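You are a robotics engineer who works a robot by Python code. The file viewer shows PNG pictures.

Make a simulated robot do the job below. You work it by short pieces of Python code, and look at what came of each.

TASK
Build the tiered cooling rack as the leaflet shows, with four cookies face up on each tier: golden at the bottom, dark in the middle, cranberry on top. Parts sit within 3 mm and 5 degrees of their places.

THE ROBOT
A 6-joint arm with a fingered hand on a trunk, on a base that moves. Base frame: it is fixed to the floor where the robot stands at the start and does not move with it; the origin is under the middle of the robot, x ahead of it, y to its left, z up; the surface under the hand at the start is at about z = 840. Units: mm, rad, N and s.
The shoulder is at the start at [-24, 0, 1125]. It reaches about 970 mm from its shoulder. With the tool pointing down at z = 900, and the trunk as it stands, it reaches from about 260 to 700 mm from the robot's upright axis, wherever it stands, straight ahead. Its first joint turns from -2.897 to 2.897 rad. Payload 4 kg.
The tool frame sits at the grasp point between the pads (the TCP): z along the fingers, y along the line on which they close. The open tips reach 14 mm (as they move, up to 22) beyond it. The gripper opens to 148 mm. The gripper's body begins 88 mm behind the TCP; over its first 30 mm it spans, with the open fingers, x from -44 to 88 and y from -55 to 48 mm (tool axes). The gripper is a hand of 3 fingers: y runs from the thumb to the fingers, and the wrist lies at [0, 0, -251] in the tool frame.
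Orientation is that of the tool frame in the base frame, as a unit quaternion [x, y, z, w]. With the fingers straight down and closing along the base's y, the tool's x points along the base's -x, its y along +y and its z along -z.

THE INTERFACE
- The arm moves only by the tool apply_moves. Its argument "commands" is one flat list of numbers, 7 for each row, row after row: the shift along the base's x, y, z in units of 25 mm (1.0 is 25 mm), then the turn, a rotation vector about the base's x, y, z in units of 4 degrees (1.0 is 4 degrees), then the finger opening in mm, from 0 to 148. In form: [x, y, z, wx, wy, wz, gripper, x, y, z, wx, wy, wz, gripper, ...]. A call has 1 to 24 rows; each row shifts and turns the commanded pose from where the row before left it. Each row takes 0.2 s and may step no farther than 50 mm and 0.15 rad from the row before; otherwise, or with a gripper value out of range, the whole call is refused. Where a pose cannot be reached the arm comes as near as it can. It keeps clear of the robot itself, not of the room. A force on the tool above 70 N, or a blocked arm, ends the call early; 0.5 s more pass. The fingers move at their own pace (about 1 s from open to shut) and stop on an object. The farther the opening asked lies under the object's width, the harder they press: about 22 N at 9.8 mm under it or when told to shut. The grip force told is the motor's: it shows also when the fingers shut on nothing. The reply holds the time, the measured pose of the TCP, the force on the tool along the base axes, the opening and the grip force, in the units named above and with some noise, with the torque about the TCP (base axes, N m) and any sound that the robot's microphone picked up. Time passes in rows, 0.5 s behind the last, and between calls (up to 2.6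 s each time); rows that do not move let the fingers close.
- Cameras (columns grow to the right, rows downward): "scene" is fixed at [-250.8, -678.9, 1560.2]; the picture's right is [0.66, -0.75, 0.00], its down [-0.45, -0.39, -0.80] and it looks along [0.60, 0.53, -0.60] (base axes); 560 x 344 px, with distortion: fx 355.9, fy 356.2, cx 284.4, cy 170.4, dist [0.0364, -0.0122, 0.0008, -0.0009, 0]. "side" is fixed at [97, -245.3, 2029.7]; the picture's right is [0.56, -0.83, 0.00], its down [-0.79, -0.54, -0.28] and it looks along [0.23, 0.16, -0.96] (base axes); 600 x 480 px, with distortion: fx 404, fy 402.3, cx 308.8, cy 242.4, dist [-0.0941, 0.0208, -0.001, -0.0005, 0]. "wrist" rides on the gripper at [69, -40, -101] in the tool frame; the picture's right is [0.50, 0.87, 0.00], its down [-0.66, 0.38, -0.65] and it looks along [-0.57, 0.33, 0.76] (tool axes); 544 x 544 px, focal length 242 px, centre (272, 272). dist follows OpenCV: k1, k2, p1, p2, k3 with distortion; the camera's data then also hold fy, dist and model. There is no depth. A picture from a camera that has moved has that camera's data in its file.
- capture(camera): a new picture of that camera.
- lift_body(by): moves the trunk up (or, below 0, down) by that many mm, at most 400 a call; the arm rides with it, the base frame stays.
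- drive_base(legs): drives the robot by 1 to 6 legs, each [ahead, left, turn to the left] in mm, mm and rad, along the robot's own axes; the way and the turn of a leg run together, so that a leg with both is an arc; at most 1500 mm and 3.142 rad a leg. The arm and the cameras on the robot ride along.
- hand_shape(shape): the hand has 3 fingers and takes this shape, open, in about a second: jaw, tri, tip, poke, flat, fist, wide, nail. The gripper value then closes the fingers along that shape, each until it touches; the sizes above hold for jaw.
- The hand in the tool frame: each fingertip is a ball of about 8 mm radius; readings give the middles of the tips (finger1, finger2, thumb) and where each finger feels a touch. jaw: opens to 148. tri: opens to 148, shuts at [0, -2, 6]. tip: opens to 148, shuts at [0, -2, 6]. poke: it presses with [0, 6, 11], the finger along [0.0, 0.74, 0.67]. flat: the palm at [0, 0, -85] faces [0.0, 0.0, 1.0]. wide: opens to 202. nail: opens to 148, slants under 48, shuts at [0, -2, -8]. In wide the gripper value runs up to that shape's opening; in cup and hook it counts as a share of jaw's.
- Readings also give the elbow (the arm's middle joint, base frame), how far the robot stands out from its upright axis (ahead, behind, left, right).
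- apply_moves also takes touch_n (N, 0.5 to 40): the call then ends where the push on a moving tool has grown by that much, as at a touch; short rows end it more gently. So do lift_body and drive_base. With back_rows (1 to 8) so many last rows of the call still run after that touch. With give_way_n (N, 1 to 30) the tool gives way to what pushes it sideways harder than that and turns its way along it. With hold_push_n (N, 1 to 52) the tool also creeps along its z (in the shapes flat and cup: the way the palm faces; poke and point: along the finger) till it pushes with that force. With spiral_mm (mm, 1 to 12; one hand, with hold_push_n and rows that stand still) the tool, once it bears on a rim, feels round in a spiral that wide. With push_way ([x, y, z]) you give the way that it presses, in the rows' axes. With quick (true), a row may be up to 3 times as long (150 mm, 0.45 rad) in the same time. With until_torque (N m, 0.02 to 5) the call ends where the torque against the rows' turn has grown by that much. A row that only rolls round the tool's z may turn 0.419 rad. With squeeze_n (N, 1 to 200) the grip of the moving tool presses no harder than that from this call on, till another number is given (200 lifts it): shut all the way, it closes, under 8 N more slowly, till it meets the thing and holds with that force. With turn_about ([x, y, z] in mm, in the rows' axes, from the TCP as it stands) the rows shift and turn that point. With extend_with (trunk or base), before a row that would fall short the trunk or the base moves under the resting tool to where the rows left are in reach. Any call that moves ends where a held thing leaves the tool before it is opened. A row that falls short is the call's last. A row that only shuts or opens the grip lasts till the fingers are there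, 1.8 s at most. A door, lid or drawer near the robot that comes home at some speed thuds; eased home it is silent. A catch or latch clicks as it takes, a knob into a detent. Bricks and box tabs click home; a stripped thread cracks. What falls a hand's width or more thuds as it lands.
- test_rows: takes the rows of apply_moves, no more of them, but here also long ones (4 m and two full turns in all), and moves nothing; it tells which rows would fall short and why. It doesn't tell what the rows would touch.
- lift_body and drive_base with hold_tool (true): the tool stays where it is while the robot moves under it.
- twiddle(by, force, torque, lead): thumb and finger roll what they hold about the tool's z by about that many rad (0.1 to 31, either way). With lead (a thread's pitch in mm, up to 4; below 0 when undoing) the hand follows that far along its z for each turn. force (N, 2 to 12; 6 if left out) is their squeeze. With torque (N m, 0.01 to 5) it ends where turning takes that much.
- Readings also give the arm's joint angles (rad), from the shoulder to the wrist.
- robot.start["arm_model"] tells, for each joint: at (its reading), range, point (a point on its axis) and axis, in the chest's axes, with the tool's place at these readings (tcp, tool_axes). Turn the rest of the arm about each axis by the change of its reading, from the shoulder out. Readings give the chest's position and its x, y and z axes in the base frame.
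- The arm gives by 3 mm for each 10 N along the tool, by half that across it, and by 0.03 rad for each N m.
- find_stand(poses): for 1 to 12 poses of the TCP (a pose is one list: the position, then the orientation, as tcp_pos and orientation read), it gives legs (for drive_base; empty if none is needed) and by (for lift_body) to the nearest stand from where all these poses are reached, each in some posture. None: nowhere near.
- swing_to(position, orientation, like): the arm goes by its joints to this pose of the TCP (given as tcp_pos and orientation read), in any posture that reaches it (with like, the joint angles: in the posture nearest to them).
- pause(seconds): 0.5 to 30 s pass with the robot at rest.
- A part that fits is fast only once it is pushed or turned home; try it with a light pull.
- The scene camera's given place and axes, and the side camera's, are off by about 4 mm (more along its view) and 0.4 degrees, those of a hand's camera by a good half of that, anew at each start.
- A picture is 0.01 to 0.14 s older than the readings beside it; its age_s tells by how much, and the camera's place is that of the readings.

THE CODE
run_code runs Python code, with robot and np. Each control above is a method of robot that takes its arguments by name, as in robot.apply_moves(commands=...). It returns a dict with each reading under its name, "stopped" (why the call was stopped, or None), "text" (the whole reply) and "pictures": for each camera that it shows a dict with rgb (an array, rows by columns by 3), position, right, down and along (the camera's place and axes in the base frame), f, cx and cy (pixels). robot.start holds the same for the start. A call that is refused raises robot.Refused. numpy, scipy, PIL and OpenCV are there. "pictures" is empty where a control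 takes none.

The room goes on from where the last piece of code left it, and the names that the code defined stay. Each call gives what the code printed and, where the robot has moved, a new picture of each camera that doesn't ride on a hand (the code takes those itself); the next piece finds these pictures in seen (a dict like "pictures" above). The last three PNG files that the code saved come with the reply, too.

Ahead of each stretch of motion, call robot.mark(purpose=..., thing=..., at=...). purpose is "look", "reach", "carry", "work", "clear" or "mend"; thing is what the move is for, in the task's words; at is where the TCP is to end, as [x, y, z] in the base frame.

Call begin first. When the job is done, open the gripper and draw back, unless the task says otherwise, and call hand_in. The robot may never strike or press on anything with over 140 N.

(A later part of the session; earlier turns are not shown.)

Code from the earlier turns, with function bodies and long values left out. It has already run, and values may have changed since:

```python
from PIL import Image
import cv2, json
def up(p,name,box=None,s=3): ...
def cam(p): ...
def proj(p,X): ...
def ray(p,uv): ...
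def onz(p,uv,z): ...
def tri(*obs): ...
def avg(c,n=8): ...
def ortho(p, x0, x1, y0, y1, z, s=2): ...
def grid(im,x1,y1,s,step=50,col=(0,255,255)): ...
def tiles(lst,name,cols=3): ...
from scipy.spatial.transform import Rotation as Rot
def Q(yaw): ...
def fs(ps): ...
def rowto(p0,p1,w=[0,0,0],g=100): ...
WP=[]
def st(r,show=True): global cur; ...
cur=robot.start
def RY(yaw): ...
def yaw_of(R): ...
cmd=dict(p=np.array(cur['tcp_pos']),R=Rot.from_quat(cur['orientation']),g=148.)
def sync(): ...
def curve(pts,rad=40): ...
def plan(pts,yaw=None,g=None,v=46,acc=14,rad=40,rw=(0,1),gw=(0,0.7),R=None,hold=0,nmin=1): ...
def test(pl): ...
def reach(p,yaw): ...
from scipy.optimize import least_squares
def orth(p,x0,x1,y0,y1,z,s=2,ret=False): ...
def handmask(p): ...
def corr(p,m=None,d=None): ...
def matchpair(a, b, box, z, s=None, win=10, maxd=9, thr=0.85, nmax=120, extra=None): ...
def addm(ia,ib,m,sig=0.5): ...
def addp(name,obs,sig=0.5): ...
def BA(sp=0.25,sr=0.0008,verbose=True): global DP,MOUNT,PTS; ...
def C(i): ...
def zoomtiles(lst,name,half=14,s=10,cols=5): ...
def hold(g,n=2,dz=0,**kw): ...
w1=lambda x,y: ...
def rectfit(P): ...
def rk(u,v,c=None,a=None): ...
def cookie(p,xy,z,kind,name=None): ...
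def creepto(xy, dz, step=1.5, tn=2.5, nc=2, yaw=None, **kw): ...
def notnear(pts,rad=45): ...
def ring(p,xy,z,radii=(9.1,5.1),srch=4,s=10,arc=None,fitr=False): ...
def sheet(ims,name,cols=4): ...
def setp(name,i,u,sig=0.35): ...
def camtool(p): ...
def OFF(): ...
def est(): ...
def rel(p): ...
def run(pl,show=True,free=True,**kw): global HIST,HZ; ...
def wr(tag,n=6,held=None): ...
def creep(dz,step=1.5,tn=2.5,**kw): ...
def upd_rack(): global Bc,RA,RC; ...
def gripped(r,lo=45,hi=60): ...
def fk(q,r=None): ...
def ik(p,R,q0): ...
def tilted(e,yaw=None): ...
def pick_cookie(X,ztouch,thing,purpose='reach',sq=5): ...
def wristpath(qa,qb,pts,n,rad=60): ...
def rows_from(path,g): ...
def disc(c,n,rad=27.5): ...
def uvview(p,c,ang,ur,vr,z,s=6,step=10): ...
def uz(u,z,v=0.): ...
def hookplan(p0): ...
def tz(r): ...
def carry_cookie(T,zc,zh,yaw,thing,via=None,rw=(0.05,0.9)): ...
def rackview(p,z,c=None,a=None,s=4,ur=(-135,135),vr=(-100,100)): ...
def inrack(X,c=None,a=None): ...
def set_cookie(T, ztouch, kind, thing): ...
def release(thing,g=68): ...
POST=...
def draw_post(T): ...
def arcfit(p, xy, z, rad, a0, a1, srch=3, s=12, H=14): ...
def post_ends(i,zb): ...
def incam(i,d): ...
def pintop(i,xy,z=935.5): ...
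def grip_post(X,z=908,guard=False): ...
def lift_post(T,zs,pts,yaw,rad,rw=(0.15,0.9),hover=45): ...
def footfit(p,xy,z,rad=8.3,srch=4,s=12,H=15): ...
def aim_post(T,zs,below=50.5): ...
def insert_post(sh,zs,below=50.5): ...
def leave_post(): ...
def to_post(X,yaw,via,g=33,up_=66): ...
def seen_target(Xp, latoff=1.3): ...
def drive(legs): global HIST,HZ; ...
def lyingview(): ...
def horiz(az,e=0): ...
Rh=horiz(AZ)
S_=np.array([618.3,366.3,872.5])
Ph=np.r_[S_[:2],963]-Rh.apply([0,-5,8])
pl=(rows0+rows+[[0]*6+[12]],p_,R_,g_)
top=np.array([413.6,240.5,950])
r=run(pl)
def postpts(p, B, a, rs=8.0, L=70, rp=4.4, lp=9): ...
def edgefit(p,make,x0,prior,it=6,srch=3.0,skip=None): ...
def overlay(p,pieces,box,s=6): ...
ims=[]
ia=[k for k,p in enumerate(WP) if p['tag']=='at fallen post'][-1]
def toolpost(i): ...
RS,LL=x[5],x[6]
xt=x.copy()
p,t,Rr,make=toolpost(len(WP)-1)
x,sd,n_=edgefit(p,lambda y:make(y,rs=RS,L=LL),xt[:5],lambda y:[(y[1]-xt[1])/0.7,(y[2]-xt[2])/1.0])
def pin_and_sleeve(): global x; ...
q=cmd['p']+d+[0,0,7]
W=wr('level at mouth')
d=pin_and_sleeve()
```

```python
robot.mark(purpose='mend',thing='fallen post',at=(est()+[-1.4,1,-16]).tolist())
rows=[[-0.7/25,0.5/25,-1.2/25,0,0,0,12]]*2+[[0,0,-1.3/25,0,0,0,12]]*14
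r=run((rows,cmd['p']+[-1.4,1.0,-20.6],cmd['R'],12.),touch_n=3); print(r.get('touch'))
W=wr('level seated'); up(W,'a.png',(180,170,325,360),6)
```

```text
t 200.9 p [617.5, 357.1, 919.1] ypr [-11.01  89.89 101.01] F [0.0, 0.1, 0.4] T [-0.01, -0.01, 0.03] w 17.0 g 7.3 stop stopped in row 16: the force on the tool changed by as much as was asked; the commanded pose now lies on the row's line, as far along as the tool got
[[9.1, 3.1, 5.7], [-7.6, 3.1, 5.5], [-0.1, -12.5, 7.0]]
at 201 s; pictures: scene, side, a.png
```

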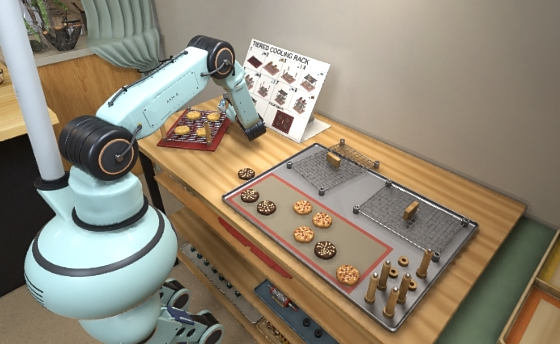

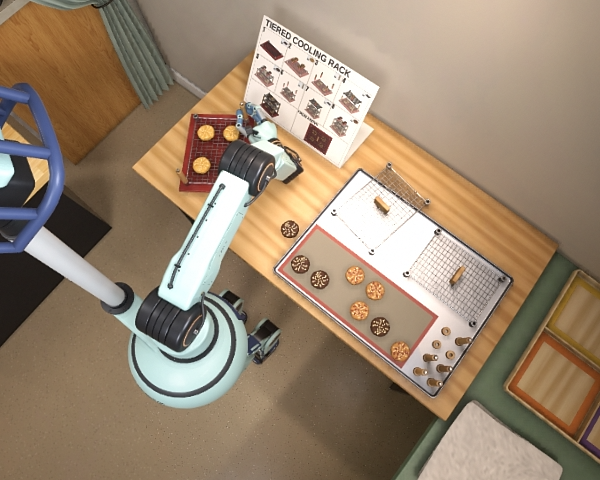

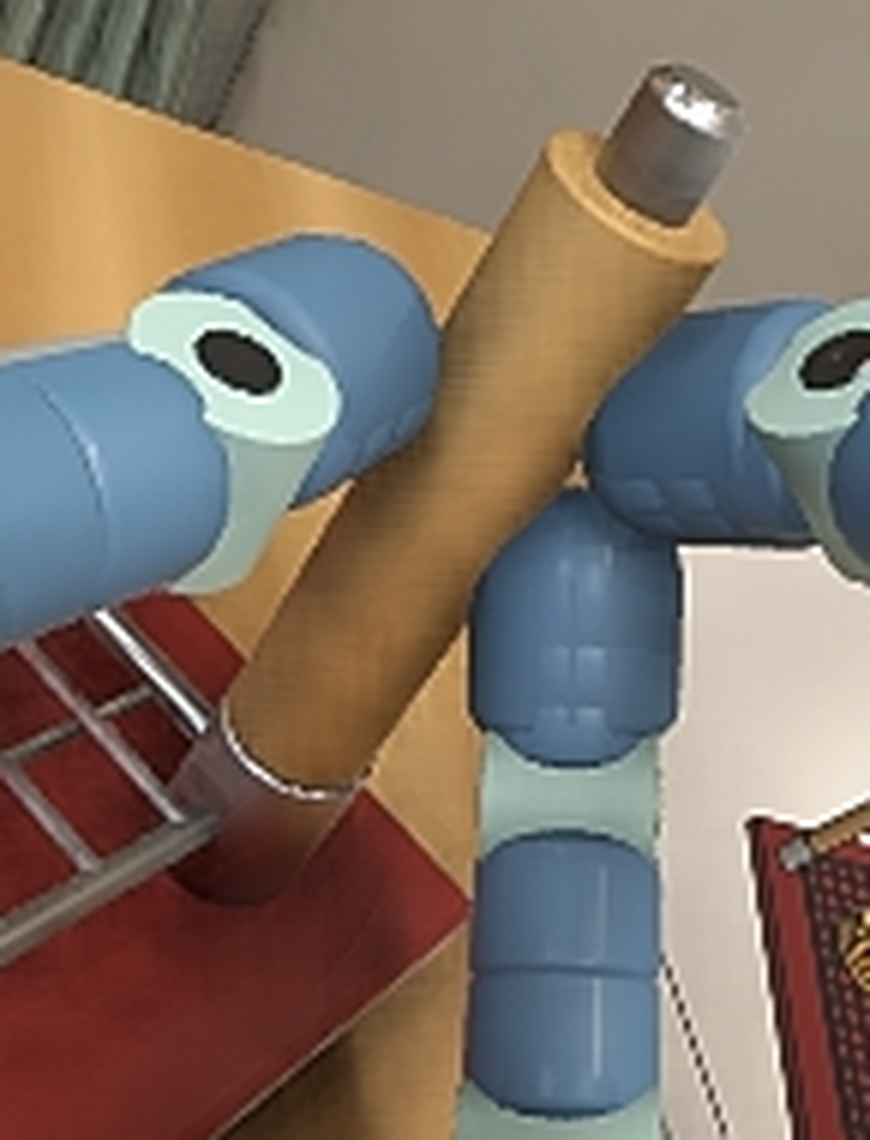

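```python
robot.mark(purpose='clear',thing='post',at=(est()-Rh.apply([0,0,45])).tolist())
bk=-Rh.apply([0,0,1.])
rows=[[0]*6+[42]]+[list((bk*k+[0,0,z])/25)+[0,0,0,42] for k,z in((7,0),(16,3),(22,8))]
r=run((rows,cmd['p']+bk*45+[0,0,11],cmd['R'],42.))
up(avg('wrist',3),'a.png',(130,130,400,400),3.5)
X=POST[3,1]; pe=rel([X[0],X[1],960]); Rv=RY(-110)
qa,_=ik(cmd['p'],cmd['R'],cur['joint angles']); pm=np.array([430,-200,1005.]); qm,err=ik(pm,Rv,[0.5,0.3,0,1.7,0.05,0.9,0]); print(qm.round(2),err)
P_,s_=curve([cmd['p'],[575,220,985],pm,rel([X[0],X[1],990]),pe],[80,150,22]); n=24; k=np.arange(n); vv=np.minimum(np.minimum(17*(k+0.7),17*(n-k-0.3)),49.5); print(vv.sum(),s_[-1]); u=np.r_[0,np.cumsum(vv)]/vv.sum()
path=[];q=qa.copy(); nm=14
Xm=np.array([np.interp(u[nm]*s_[-1],s_,P_[:,i]) for i in range(3)]); qm,err=ik(Xm,Rv,qm)
for j,t in enumerate(u):
    X_=np.array([np.interp(t*s_[-1],s_,P_[:,i]) for i in range(3)])
    if j<nm:
        w=np.interp(j,[0,1,nm],[0,0.04,1]); q[4:]=(qa+(qm-qa)*w)[4:]
        def f(x): qq=q.copy(); qq[[0,1,3]]=x; return fk(qq)[0]-X_
        q[[0,1,3]]=least_squares(f,q[[0,1,3]]).x; path.append((X_,fk(q)[1],q.copy()))
    else: path.append((X_,Rv,None))
pl=rows_from(path,np.linspace(42,33,n)); print(np.round([np.linalg.norm(r_[3:6])*np.radians(4) for r_ in pl[0]],3))
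for X_,Rr,q in path[:15:2]:
    ax=X_+Rr.apply(np.c_[np.zeros(30),np.zeros(30),np.linspace(0,-251,30)]); print(X_.round(),ax[-1].round(),'hand-post',np.linalg.norm(ax-top,axis=1).min().round())
test(pl)
```

```text
t 202.8 p [601.7, 315.4, 929.5] ypr [-19.17  89.59  92.91] F [0.1, 0.1, 0.1] T [-0.04, 0.01, 0.0] w 41.2 g 0.1 stop None
   reading-est [ 0.6 -0.3 -0.3]
[ 0.52  0.37  0.    1.74  0.08  0.91 -0.26] 2.8421709430404007e-13
1064.4 990.5615822221355
[0.126 0.231 0.232 0.222 0.207 0.191 0.175 0.161 0.148 0.137 0.13  0.126
 0.126 0.128 0.    0.    0.    0.    0.    0.    0.    0.    0.    0.   ]
[601. 316. 930.] [507.  83. 930.] hand-post 147.0
[592. 284. 948.] [ 457.   81. 1006.] hand-post 128.0
[569. 205. 980.] [ 397.   66. 1099.] hand-post 145.0
[540. 118. 990.] [ 362.   52. 1155.] hand-post 178.0
[510.  31. 994.] [ 357.   30. 1193.] hand-post 234.0
[480. -56. 998.] [ 376.  -15. 1223.] hand-post 306.0
[ 448. -142. 1001.] [ 404. -100. 1245.] hand-post 387.0
[ 412. -227. 1002.] [ 412. -227. 1253.] hand-post 470.0
24 rows: every row is in reach
at 203 s; pictures: scene, side, a.png
```

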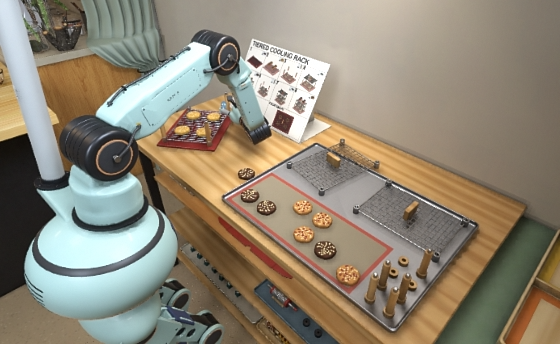

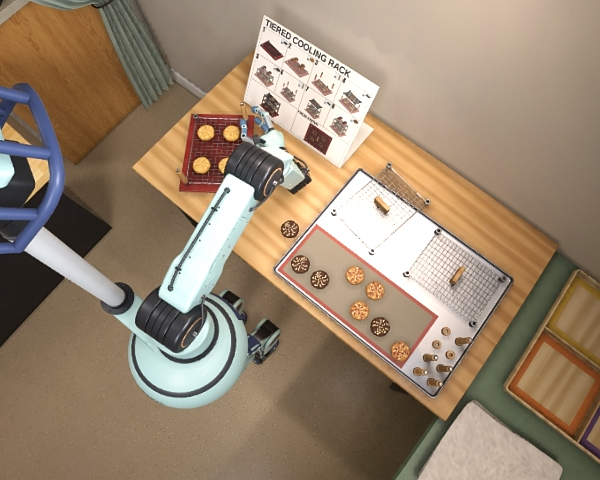

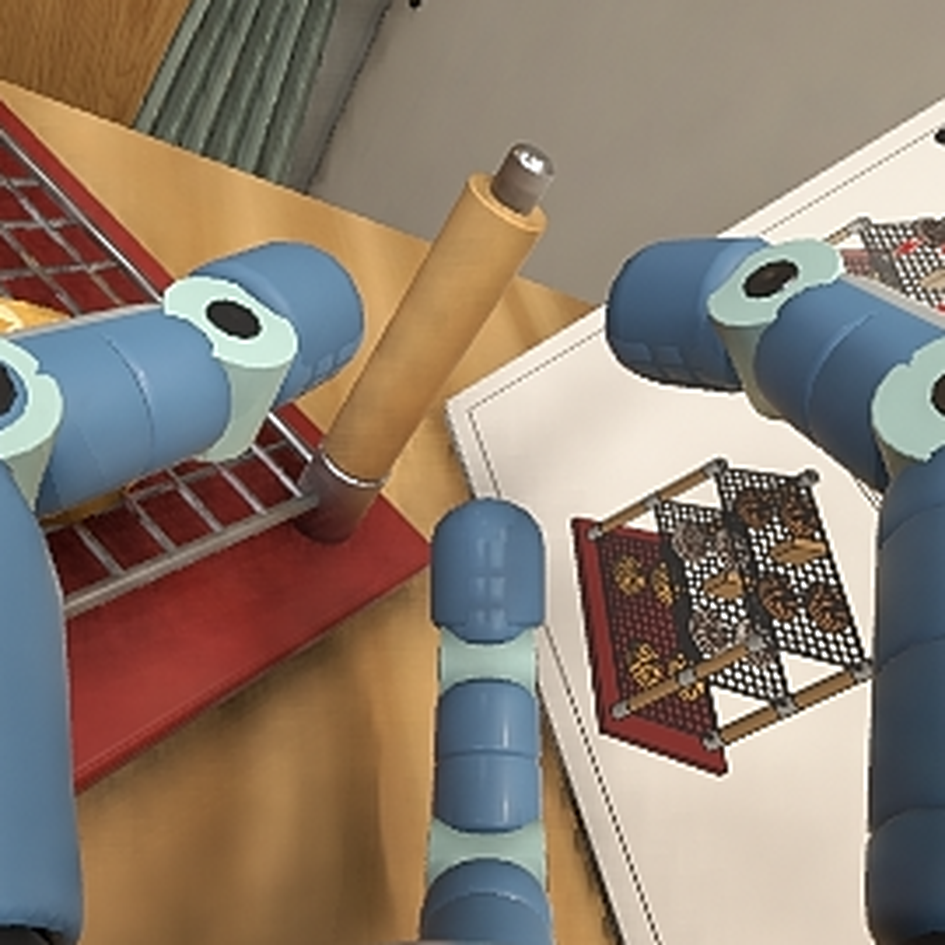

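```python
def resample(path,n,vt=50,vr=0.15):
    Xs=np.array([p[0] for p in path]); Rs=Rot.concatenate([p[1] for p in path])
    c=np.r_[0,np.cumsum(np.maximum(np.linalg.norm(np.diff(Xs,axis=0),axis=1)/vt,(Rs[1:]*Rs[:-1].inv()).magnitude()/vr))]
    k=np.arange(n); vv=np.minimum(np.minimum(0.36*(k+0.7),0.3*(n-k-0.3)),1); u=np.r_[0,np.cumsum(vv)]/vv.sum()*c[-1]; u[-1]=c[-1]
    from scipy.spatial.transform import Slerp
    sl=Slerp(c,Rs); return [(np.array([np.interp(t,c,Xs[:,i]) for i in range(3)]),sl(t),None) for t in u]
dense=[];q=qa.copy(); sm=u[nm]*s_[-1]
for sj in np.linspace(0,s_[-1],140):
    X_=np.array([np.interp(sj,s_,P_[:,i]) for i in range(3)])
    if sj<sm:
        q[4:]=(qa+(qm-qa)*sj/sm)[4:]
        def f(x): qq=q.copy(); qq[[0,1,3]]=x; return fk(qq)[0]-X_
        q[[0,1,3]]=least_squares(f,q[[0,1,3]]).x; dense.append((X_,fk(q)[1],None))
    else: dense.append((X_,Rv,None))
path=resample(dense,24); pl=rows_from(path,np.linspace(42,33,24))
print(max(np.linalg.norm(r_[3:6])*np.radians(4) for r_ in pl[0]),max(np.linalg.norm(r_[:3])*25 for r_ in pl[0])); test(pl)
print(min(np.linalg.norm(X_+Rr.apply(np.c_[np.zeros(30),np.zeros(30),np.linspace(0,-251,30)])-top,axis=1).min() for X_,Rr,_ in path))
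robot.mark(purpose='reach',thing='post',at=[float(X[0]),float(X[1]),908])
r=run(pl,quick=True); print(r['joint angles'],r['fingertips'])
W=wr('over post4'); Xp,im=pintop(-1,X); b,im2=arcfit(C(-1),X,926,8.2,-130,130); print('   post seen at',(Xp[:2]-X).round(1),(b[:2]-X).round(1)); up(W,'w.png',s=1.5); sheet([im[:336,:336],im2],'a.png',2)
```

```text
0.167415232451513 55.822317762829876
24 rows: every row is in reach
133.29601828636098
t 208.1 p [238.1, -564.6, 959.4] ypr [-1.0979e+02  9.0000e-02  7.0000e-02] F [-0.2, -0.5, -0.3] T [0.0, 0.0, 0.0] w 33.0 g 0.1 stop None
   reading-est [ 1.3  1.  -0.4]
[1.183, 0.93, 0.0, 0.965, 0.134, 1.201, -0.92] [[22.2, 12.0, 6.0], [-22.1, 13.2, 6.0], [-0.4, -25.5, 5.8]]
   post seen at [ 0.3 -0.1] [ 0.4 -0.5]
at 208 s; pictures: scene, side, w.png, a.png
```

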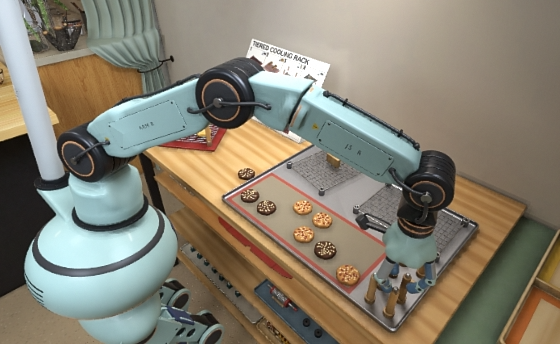

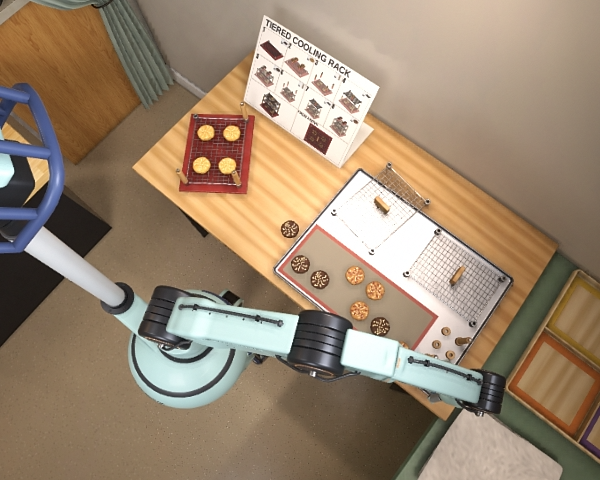

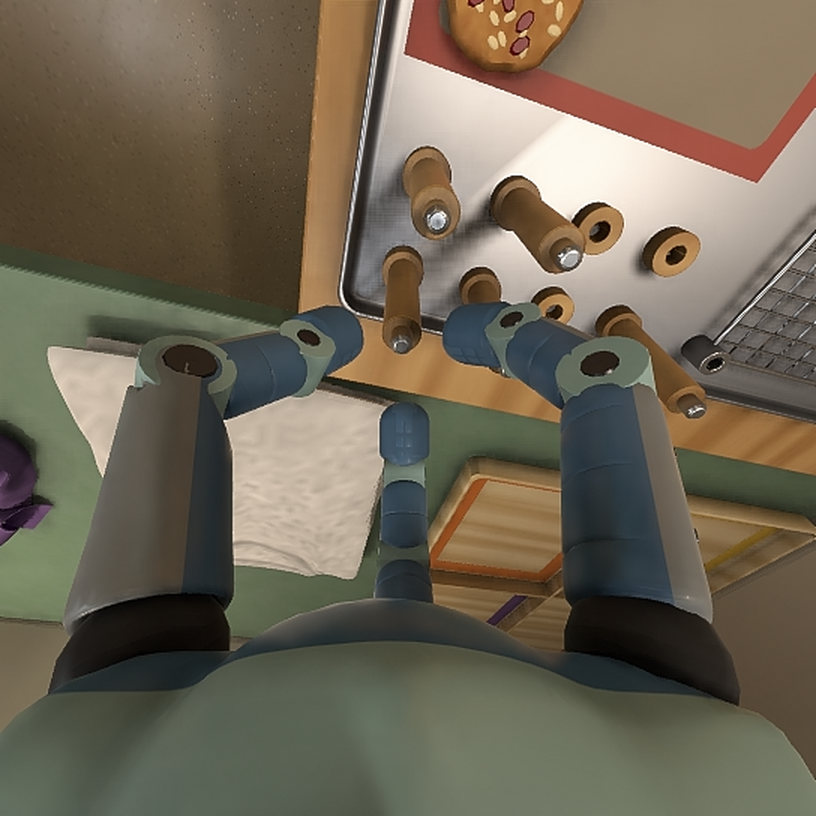

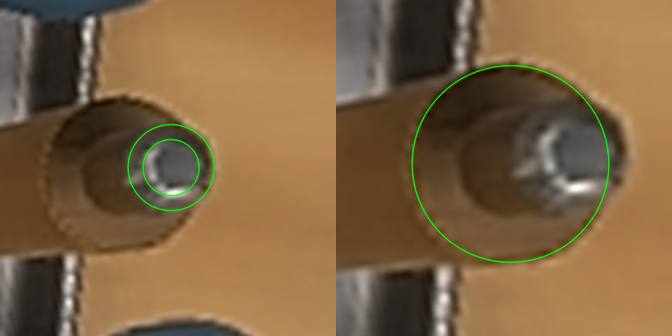

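```python
import inspect
def grip_post(X,z=908,guard=False):
    robot.mark(purpose='reach',thing='post',at=[float(X[0]),float(X[1]),z])
    run(plan([rel([X[0],X[1],z+30]),rel([X[0],X[1],z])],rad=10,acc=10),show=False)
    r=hold(6,1,squeeze_n=8); assert gripped(r,10,18); return r
print(cur['text'])
r=grip_post(seen_target(Xp)); print(r['text'])
W=wr('post4 gripped'); up(W,'a.png',(150,100,400,350),3)
```

```text
time_s: 208.1
tcp_pos: [238.1, -564.6, 959.4]
orientation: [0.818, 0.575, 0.001, 0.0]
contact_force: [-0.2, -0.5, -0.3]
wrist_torque: [0.0, 0.0, 0.0]
width: 33.0
gripper_force: 0.1
shape: jaw
fingertips: [[22.2, 12.0, 6.0], [-22.1, 13.2, 6.0], [-0.4, -25.5, 5.8]]
joint angles: [1.183, 0.93, 0.0, 0.965, 0.134, 1.201, -0.92]
elbow: [131.1, -246.8, 1301.6]
joints allow a turn about the tool's z of: [3.84, -2.094]
trunk travel left (down, up): [-275.0, 42.0]
robot x, y, heading: [19.3, 55.1, -0.035]
stands out: [294.0, 278.0, 353.0, 679.0]
chest position: [-33.0, 60.3, 1128.4]
chest axes: [[0.9905, -0.0365, -0.1323], [0.0368, 0.9993, -0.0001], [0.1322, -0.0048, 0.9912]]
stops so far: 1
   correct by [-1.9 -1. ]
t 210.3 p [234.5, -567.0, 907.4] ypr [-1.0979e+02 -7.0000e-02  9.0000e-02] F [-0.9, 1.2, 0.3] T [0.02, 0.0, 0.01] w 13.3 g 8.0 stop None
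   ['touch: [[6.6, 4.1, 6.0], [-7.3, 5.2, 4.5], [-0.8, -8.3, 5.1]]']
time_s: 210.3
tcp_pos: [234.5, -567.0, 907.4]
orientation: [0.818, 0.575, 0.0, 0.001]
contact_force: [-0.9, 1.2, 0.3]
mean force: [-0.23, -0.27, -0.05]
wrist_torque: [0.02, 0.0, 0.01]
width: 13.3
gripper_force: 8.0
shape: jaw
fingertips: [[11.8, 7.4, 5.7], [-12.7, 7.7, 5.3], [0.7, -13.3, 5.0]]
touch: [[6.6, 4.1, 6.0], [-7.3, 5.2, 4.5], [-0.8, -8.3, 5.1]]
joint angles: [1.18, 0.993, 0.0, 0.995, 0.14, 1.107, -0.929]
elbow: [135.8, -254.5, 1281.4]
joints allow a turn about the tool's z of: [3.84, -2.094]
trunk travel left (down, up): [-275.0, 42.0]
robot x, y, heading: [19.3, 55.1, -0.035]
stands out: [287.0, 278.0, 353.0, 674.0]
chest position: [-33.1, 60.2, 1128.4]
chest axes: [[0.9905, -0.0365, -0.1322], [0.0368, 0.9993, 0.0], [0.1321, -0.0049, 0.9912]]
stops so far: 1
at 210 s; pictures: scene, side, a.png
```

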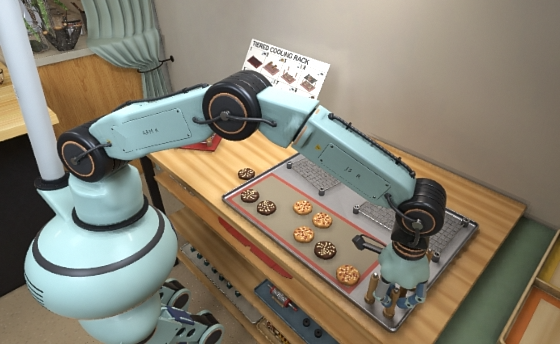

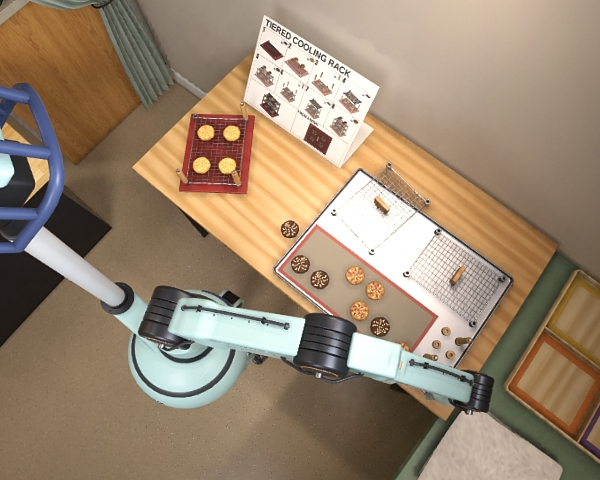

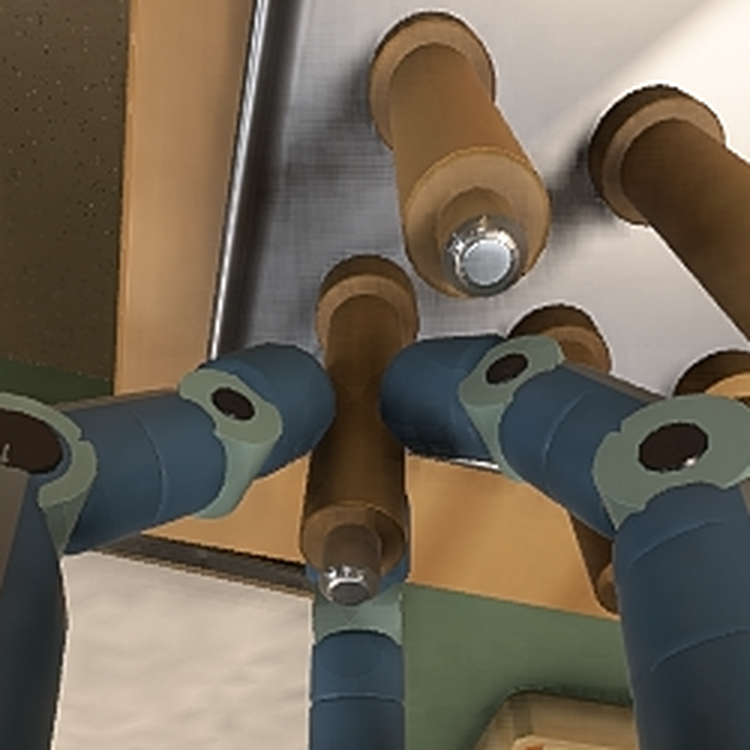

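```python
print([(w['tag'],round(yaw_of(Rot.from_quat(w['q'])))) for w in WP[-16:]])
T=np.array([528.7,511.0]); print(PTS.keys() if hasattr(PTS,'keys') else PTS)
p=cmd['p']
pl=lift_post(T,872.5,[p+[0,0,112],rel([440,-230,1020]),rel([505,280,1015]),rel([T[0]-3,T[1]-25,1005])],0,[18,200,200,25])
print(len(pl[0]))
```

```text
[('post1 released', -30), ('over post2', -50), ('post2 over nr', -20), ('post seated', -20), ('post released', -20), ('over post', -65), ('after post drop', -30), ('over fallen post', -143), ('at fallen post', -143), ('at fallen post', -143), ('lying post lifted', -143), ('level over fr', -11), ('level at mouth', 10), ('level seated', 8), ('over post4', -110), ('post4 gripped', -110)]
dict_keys(['A_nr', 'A_nl', 'A_fr', 'A_fl', 'B_nr', 'B_fr', 'matNR', 'L_BL', 'L_TL', 'L_c', 'B_nl', 'B_fl'])
29 rows: every row is in reach
29
at 210 s; pictures: scene, side
```

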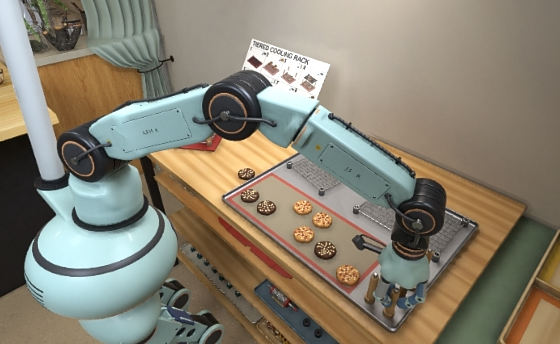

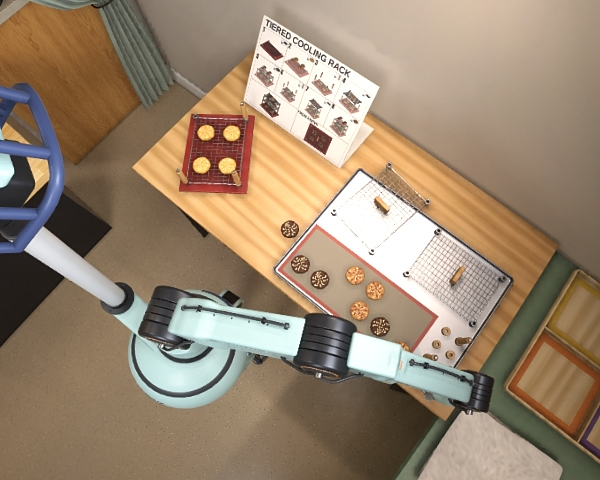

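```python
r=run(pl); assert not r['stopped'] and gripped(r,10,18)
W=wr('post4 over fl'); sh,u=aim_post(T,872.5); up(W,'b.png',(150,80,400,350),3)
```

```text
t 215.7 p [512.0, 353.2, 1011.7] ypr [-5.27  0.    0.  ] F [-0.2, -0.6, 0.5] T [0.02, 0.0, 0.0] w 13.1 g 8.1 stop None
t 217.2 p [527.0, 510.9, 968.7] ypr [ 0.23 -0.11  0.11] F [0.5, 0.1, -0.4] T [-0.01, -0.02, 0.02] w 13.1 g 8.3 stop None
   reading-est [-1.5 -0.1  0.6]
   ['touch: [[7.7, 4.2, 5.9], [-7.9, 6.2, 4.9], [-0.8, -8.6, 4.9]]']
   sleeve [529.3 511.4 872.5] [0.6 0.4] bottom [1.19 1.04] top [ 3.63 -0.23] shift [ 1.08 -1.25]
at 217 s; pictures: scene, side, a.png, b.png
```

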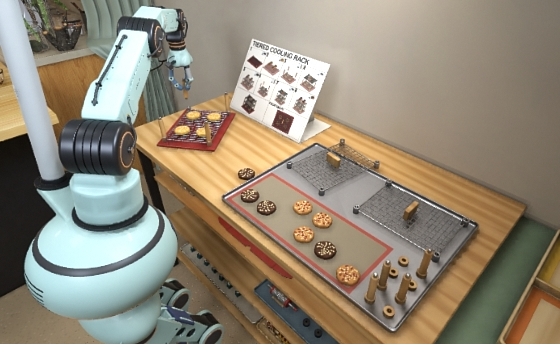

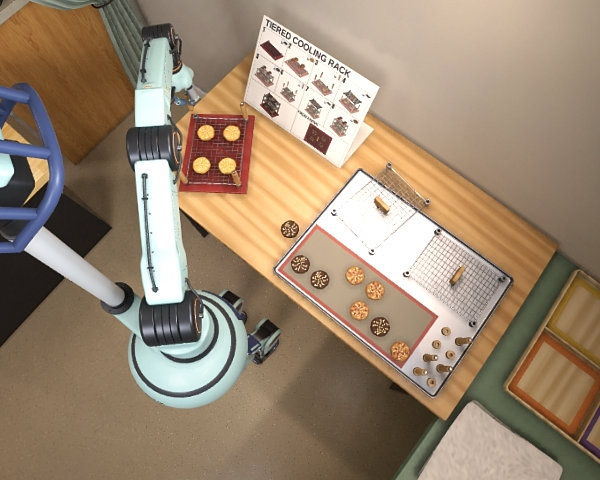

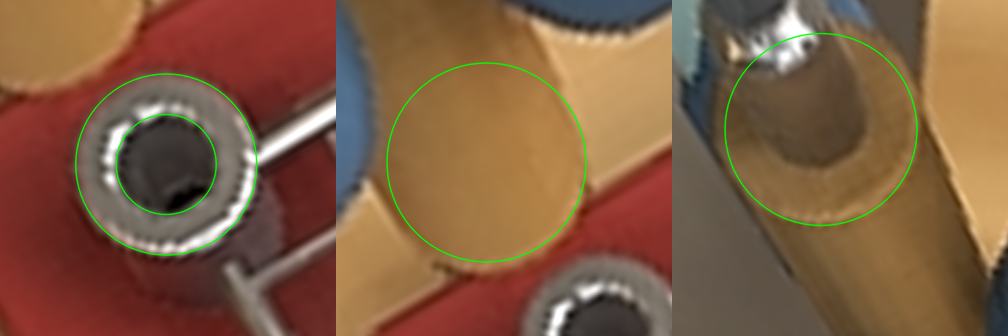

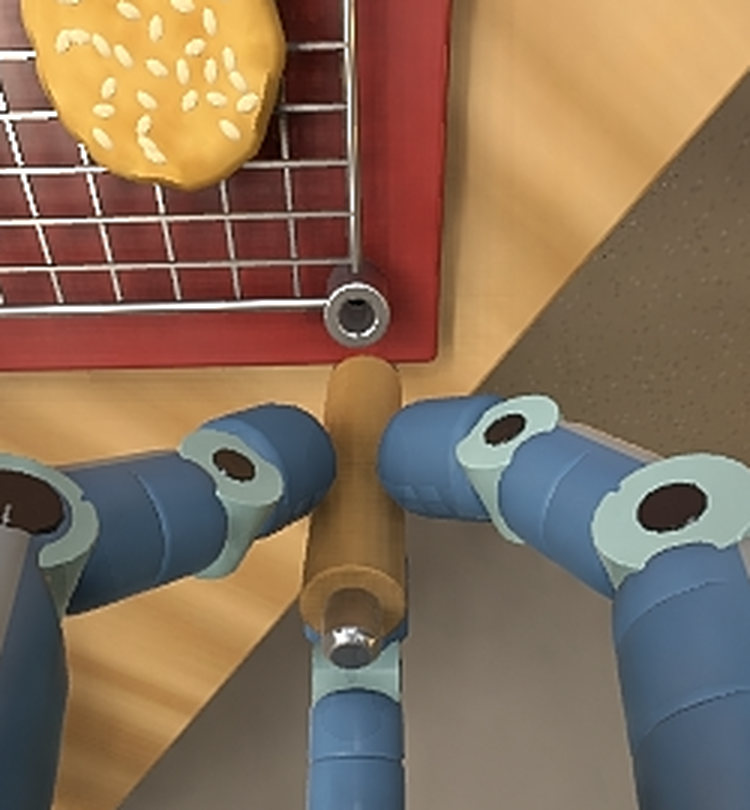

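```python
r,ok=insert_post(sh,872.5); print(ok, r['text'])
```

```text
t 220.1 p [530.1, 509.2, 932.5] ypr [ 0.23 -0.11  0.11] F [-0.8, -0.2, 0.2] T [-0.02, -0.01, -0.02] w 13.9 g 8.2 stop stopped in row 6: the force on the tool changed by as much as was asked; the commanded pose now lies on the row's line, as far along as the tool got
   above seat by 9.5
False time_s: 220.1
tcp_pos: [530.1, 509.2, 932.5]
orientation: [-0.002, 1.0, 0.001, 0.001]
contact_force: [-0.8, -0.2, 0.2]
wrist_torque: [-0.02, -0.01, -0.02]
width: 13.9
gripper_force: 8.2
shape: jaw
fingertips: [[11.6, 6.0, 4.9], [-12.0, 7.3, 4.9], [0.7, -13.3, 5.0]]
touch: [[7.7, 3.9, 5.6], [-7.4, 5.3, 5.0], [-1.0, -8.2, 4.9]]
joint angles: [-0.752, 1.045, 0.0, 0.717, -0.094, 1.279, -0.838]
elbow: [271.7, 281.5, 1245.3]
joints allow a turn about the tool's z of: [3.84, -2.094]
trunk travel left (down, up): [-275.0, 42.0]
robot x, y, heading: [19.3, 55.1, -0.035]
stands out: [547.0, 278.0, 526.0, 260.0]
chest position: [-34.0, 57.8, 1129.0]
chest axes: [[0.9906, -0.0365, -0.1322], [0.0368, 0.9993, 0.0001], [0.1321, -0.005, 0.9912]]
stops so far: 1
stopped in row 6: the force on the tool changed by as much as was asked; the commanded pose now lies on the row's line, as far along as the tool got
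at 220 s; pictures: scene, side, b.png
```

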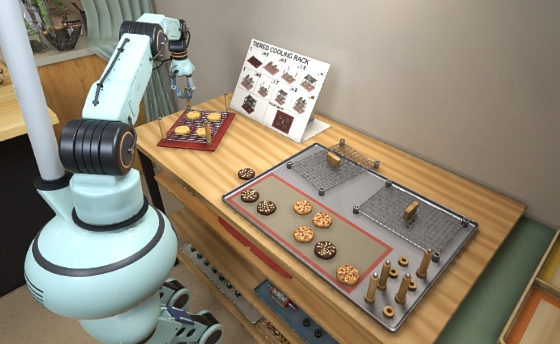

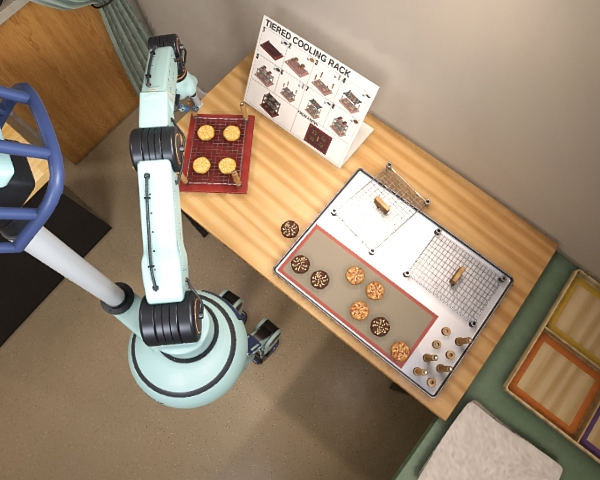

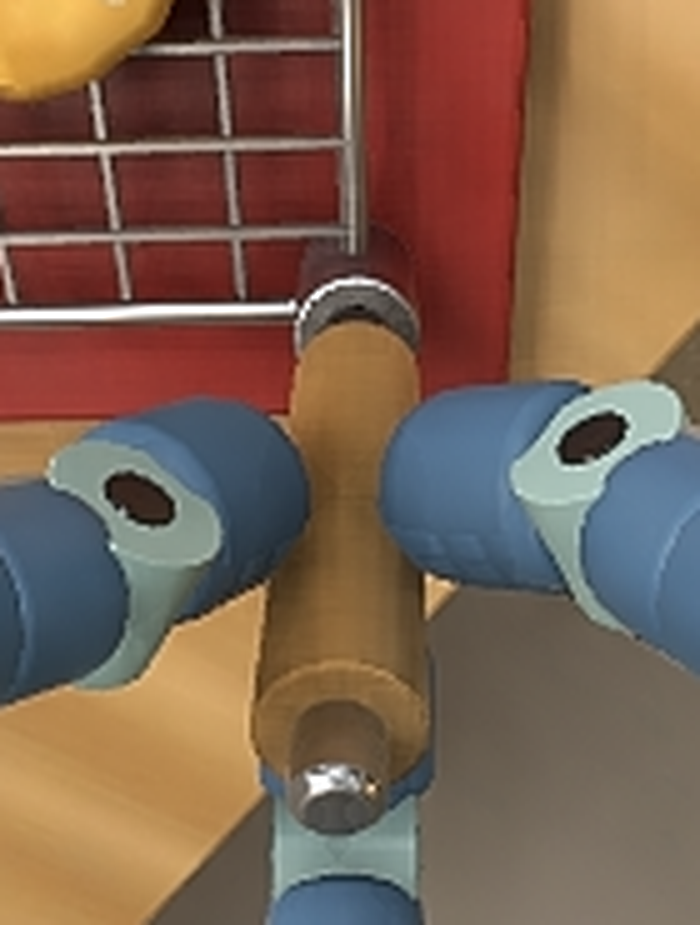

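```python
W=wr('post4 at mouth',n=10)
i=len(WP)-1; p=C(i); t=WP[i]['tcp']; print(t)
a,im0=arcfit(p,T,872.5,9.05,-75,75,srch=3.0)
b,im1=footfit(p,t[:2],t[2]-50.5); tp,im2=arcfit(p,t[:2],t[2]-50.5+67.5,8.0,-120,120,srch=3.5)
print('sleeve',a,'foot',b,'top',tp, incam(i,a-t),incam(i,b-t),incam(i,tp-t))
sheet([im0,im1,im2],'a.png',3)
```

```text
[529.98814567 509.23954237 932.69292971]
sleeve [529.075 510.5   872.5  ] foot [530.86314567 511.73954237 882.19292971] top [533.48814567 510.11454237 949.69292971] [-0.16  1.55] [2.01 1.72] [ 3.47 -1.  ]
at 220 s; pictures: a.png
```

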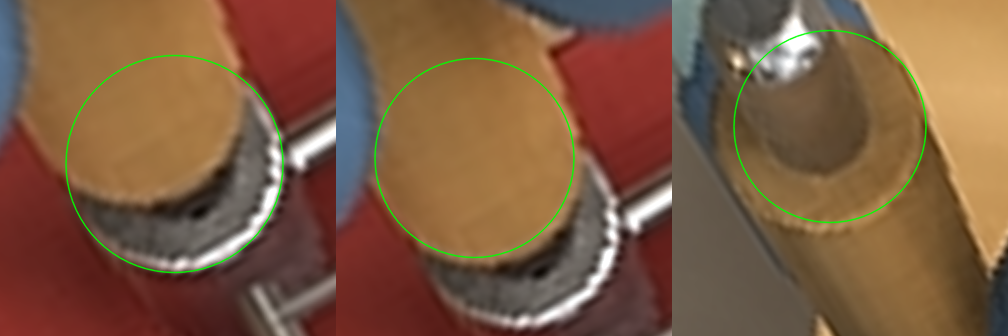

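```python
a_=np.radians(30); d=-1.8*np.array([np.cos(a_),np.sin(a_),0])+[0,0,0.3]
robot.mark(purpose='carry',thing='post',at=[528.4,508.3,923])
g=cmd['g']
rows=[list(d/25)+[0,0,0,g]]+[[0,0,-1.6/25,0,0,0,g]]*9
r=run((rows,cmd['p']+d+[0,0,-14.4],cmd['R'],g),touch_n=4)
print(r['tcp_pos'][2]-923)
W=wr('post seated'); up(W,'b.png',(200,135,340,320),5)
```

```text
t 222.6 p [528.0, 510.0, 923.0] ypr [ 0.23 -0.12  0.23] F [0.9, 0.0, 1.8] T [0.03, 0.0, 0.03] w 13.9 g 7.7 stop stopped in row 10: the force on the tool changed by as much as was asked; the commanded pose now lies on the row's line, as far along as the tool got
0.0
at 223 s; pictures: scene, side, b.png
```

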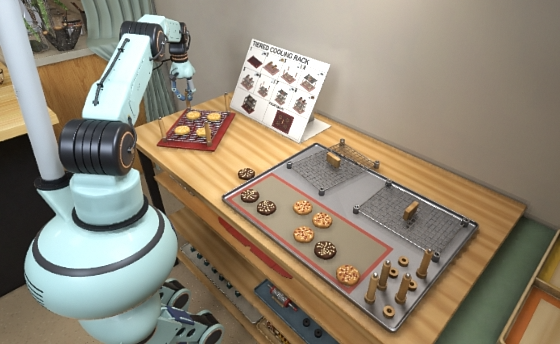

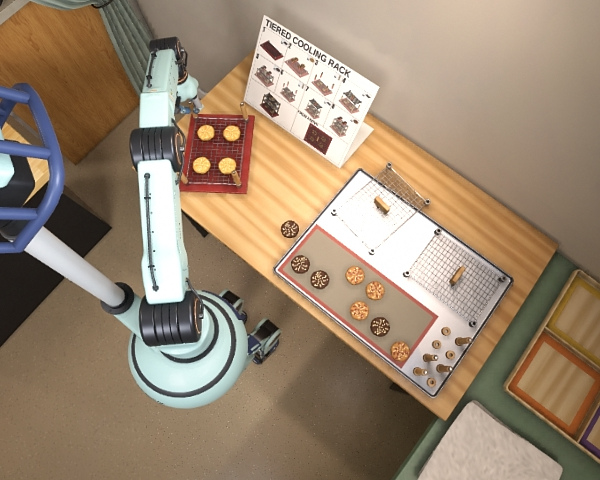

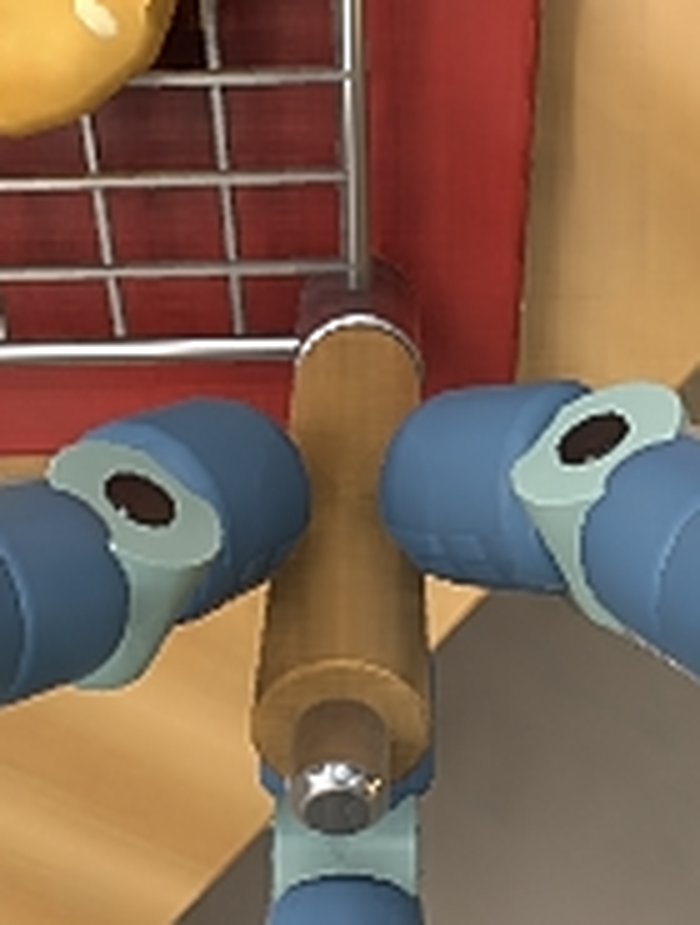

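```python
W=leave_post(); up(W,'b.png',(200,135,340,320),4)
for i,w in enumerate(WP): print(i,w['tag'],w['tcp'].round(0),round(yaw_of(w['Rt'])))
```

```text
0 start [ 327. -112. 1174.] 0
1 after drive [ 342.  -91. 1175.] -2
2 over g1 [ 380. -153.  925.] -35
3 at g1 [ 381. -147.  860.] -35
4 over rack P4 [441. 304. 936.] 1
5 near P4 [442. 306. 886.] 1
6 at P4 [442. 307. 879.] 1
7 over g2 [ 300. -217.  898.] 25
8 over P1 [500. 440. 895.] 25
9 at P1 [499. 444. 880.] 25
10 over g3 [ 364. -367.  896.] -35
11 after drop [482.  75. 946.] -20
12 over fallen [518. 120. 889.] -100
13 tilted [ 555. -158.  915.] -139
14 foot down [ 573. -163.  889.] -139
15 leaning [ 573. -164.  892.] -139
16 above leaning [ 558. -159.  938.] -164
17 regrip [ 562. -159.  874.] -104
18 foot down 2 [ 573. -163.  890.] -134
19 after hook [ 521. -152.  898.] -162
20 over flipped [ 533. -144.  897.] -164
21 over P2 [544. 372. 893.] -60
22 at P2 [546. 369. 881.] -60
23 over g4 [ 357. -443.  895.] -35
24 over P3 [398. 380. 900.] 5
25 at P3 [398. 377. 880.] 5
26 over post1 [ 384. -530.  972.] -50
27 at post1 [ 384. -530.  907.] -50
28 post1 gripped [ 384. -530.  907.] -50
29 post1 over nl [324. 385. 964.] -30
30 post1 at mouth [325. 383. 940.] -30
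31 post1 in [324. 382. 924.] -30
32 post1 home [324. 382. 923.] -30
33 post1 released [324. 383. 922.] -30
34 over post2 [ 337. -526.  960.] -50
35 post2 over nr [414. 239. 967.] -20
36 post seated [413. 241. 924.] -20
37 post released [413. 241. 924.] -20
38 over post [ 333. -573.  956.] -65
39 after post drop [ 547.  176. 1009.] -30
40 over fallen post [495. 225. 887.] -143
41 at fallen post [500. 214. 859.] -143
42 at fallen post [499. 215. 856.] -143
43 lying post lifted [499. 215. 875.] -143
44 level over fr [619. 357. 963.] -11
45 level at mouth [620. 356. 935.] 10
46 level seated [618. 357. 919.] 8
47 over post4 [ 237. -565.  960.] -110
48 post4 gripped [ 235. -567.  908.] -110
49 post4 over fl [528. 511. 969.] 0
50 post seated [530. 509. 933.] 0
51 post4 at mouth [530. 509. 933.] 0
52 post seated [528. 509. 923.] 0
53 post released [528. 509. 923.] 0
at 224 s; pictures: scene, side, b.png
```

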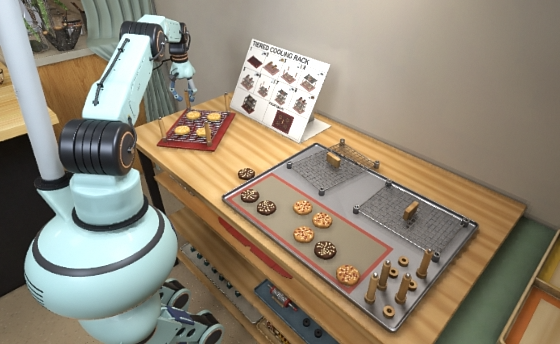

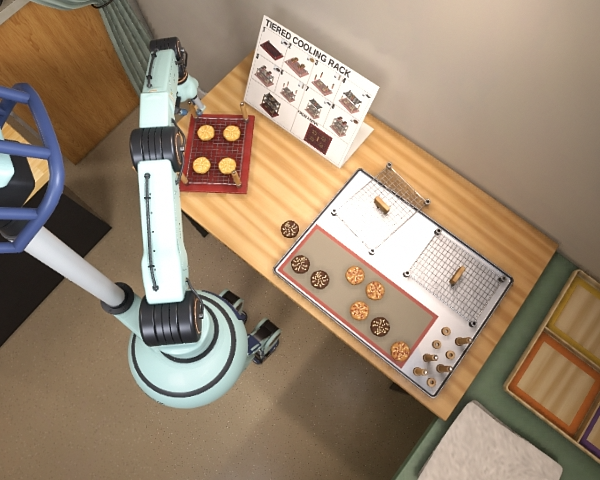

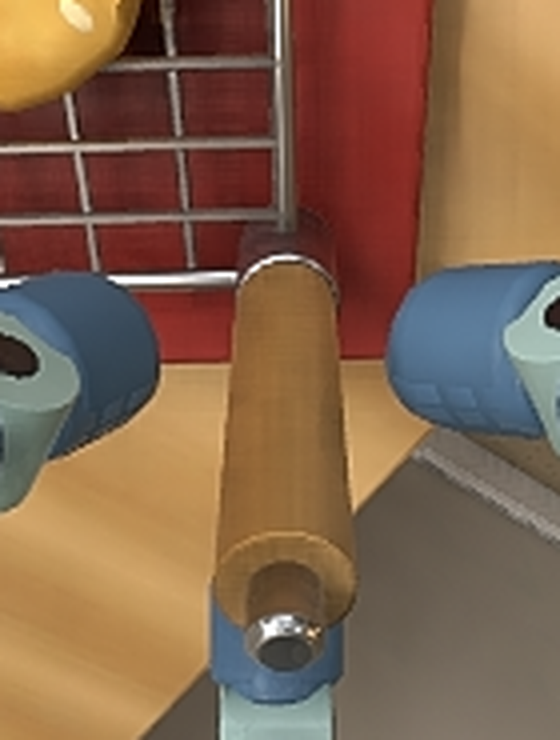

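```python
tiles([(WP[16],(0,0,544,544),1.2),(WP[19],(0,0,544,544),1.2),(WP[20],(0,0,544,544),1.2),(WP[1],(0,0,544,544),1.2)],'a.png',2)
S=avg('side',10); up(S,'b.png',(320,150,520,340),5)
```

```text
at 224 s; pictures: a.png, b.png
```

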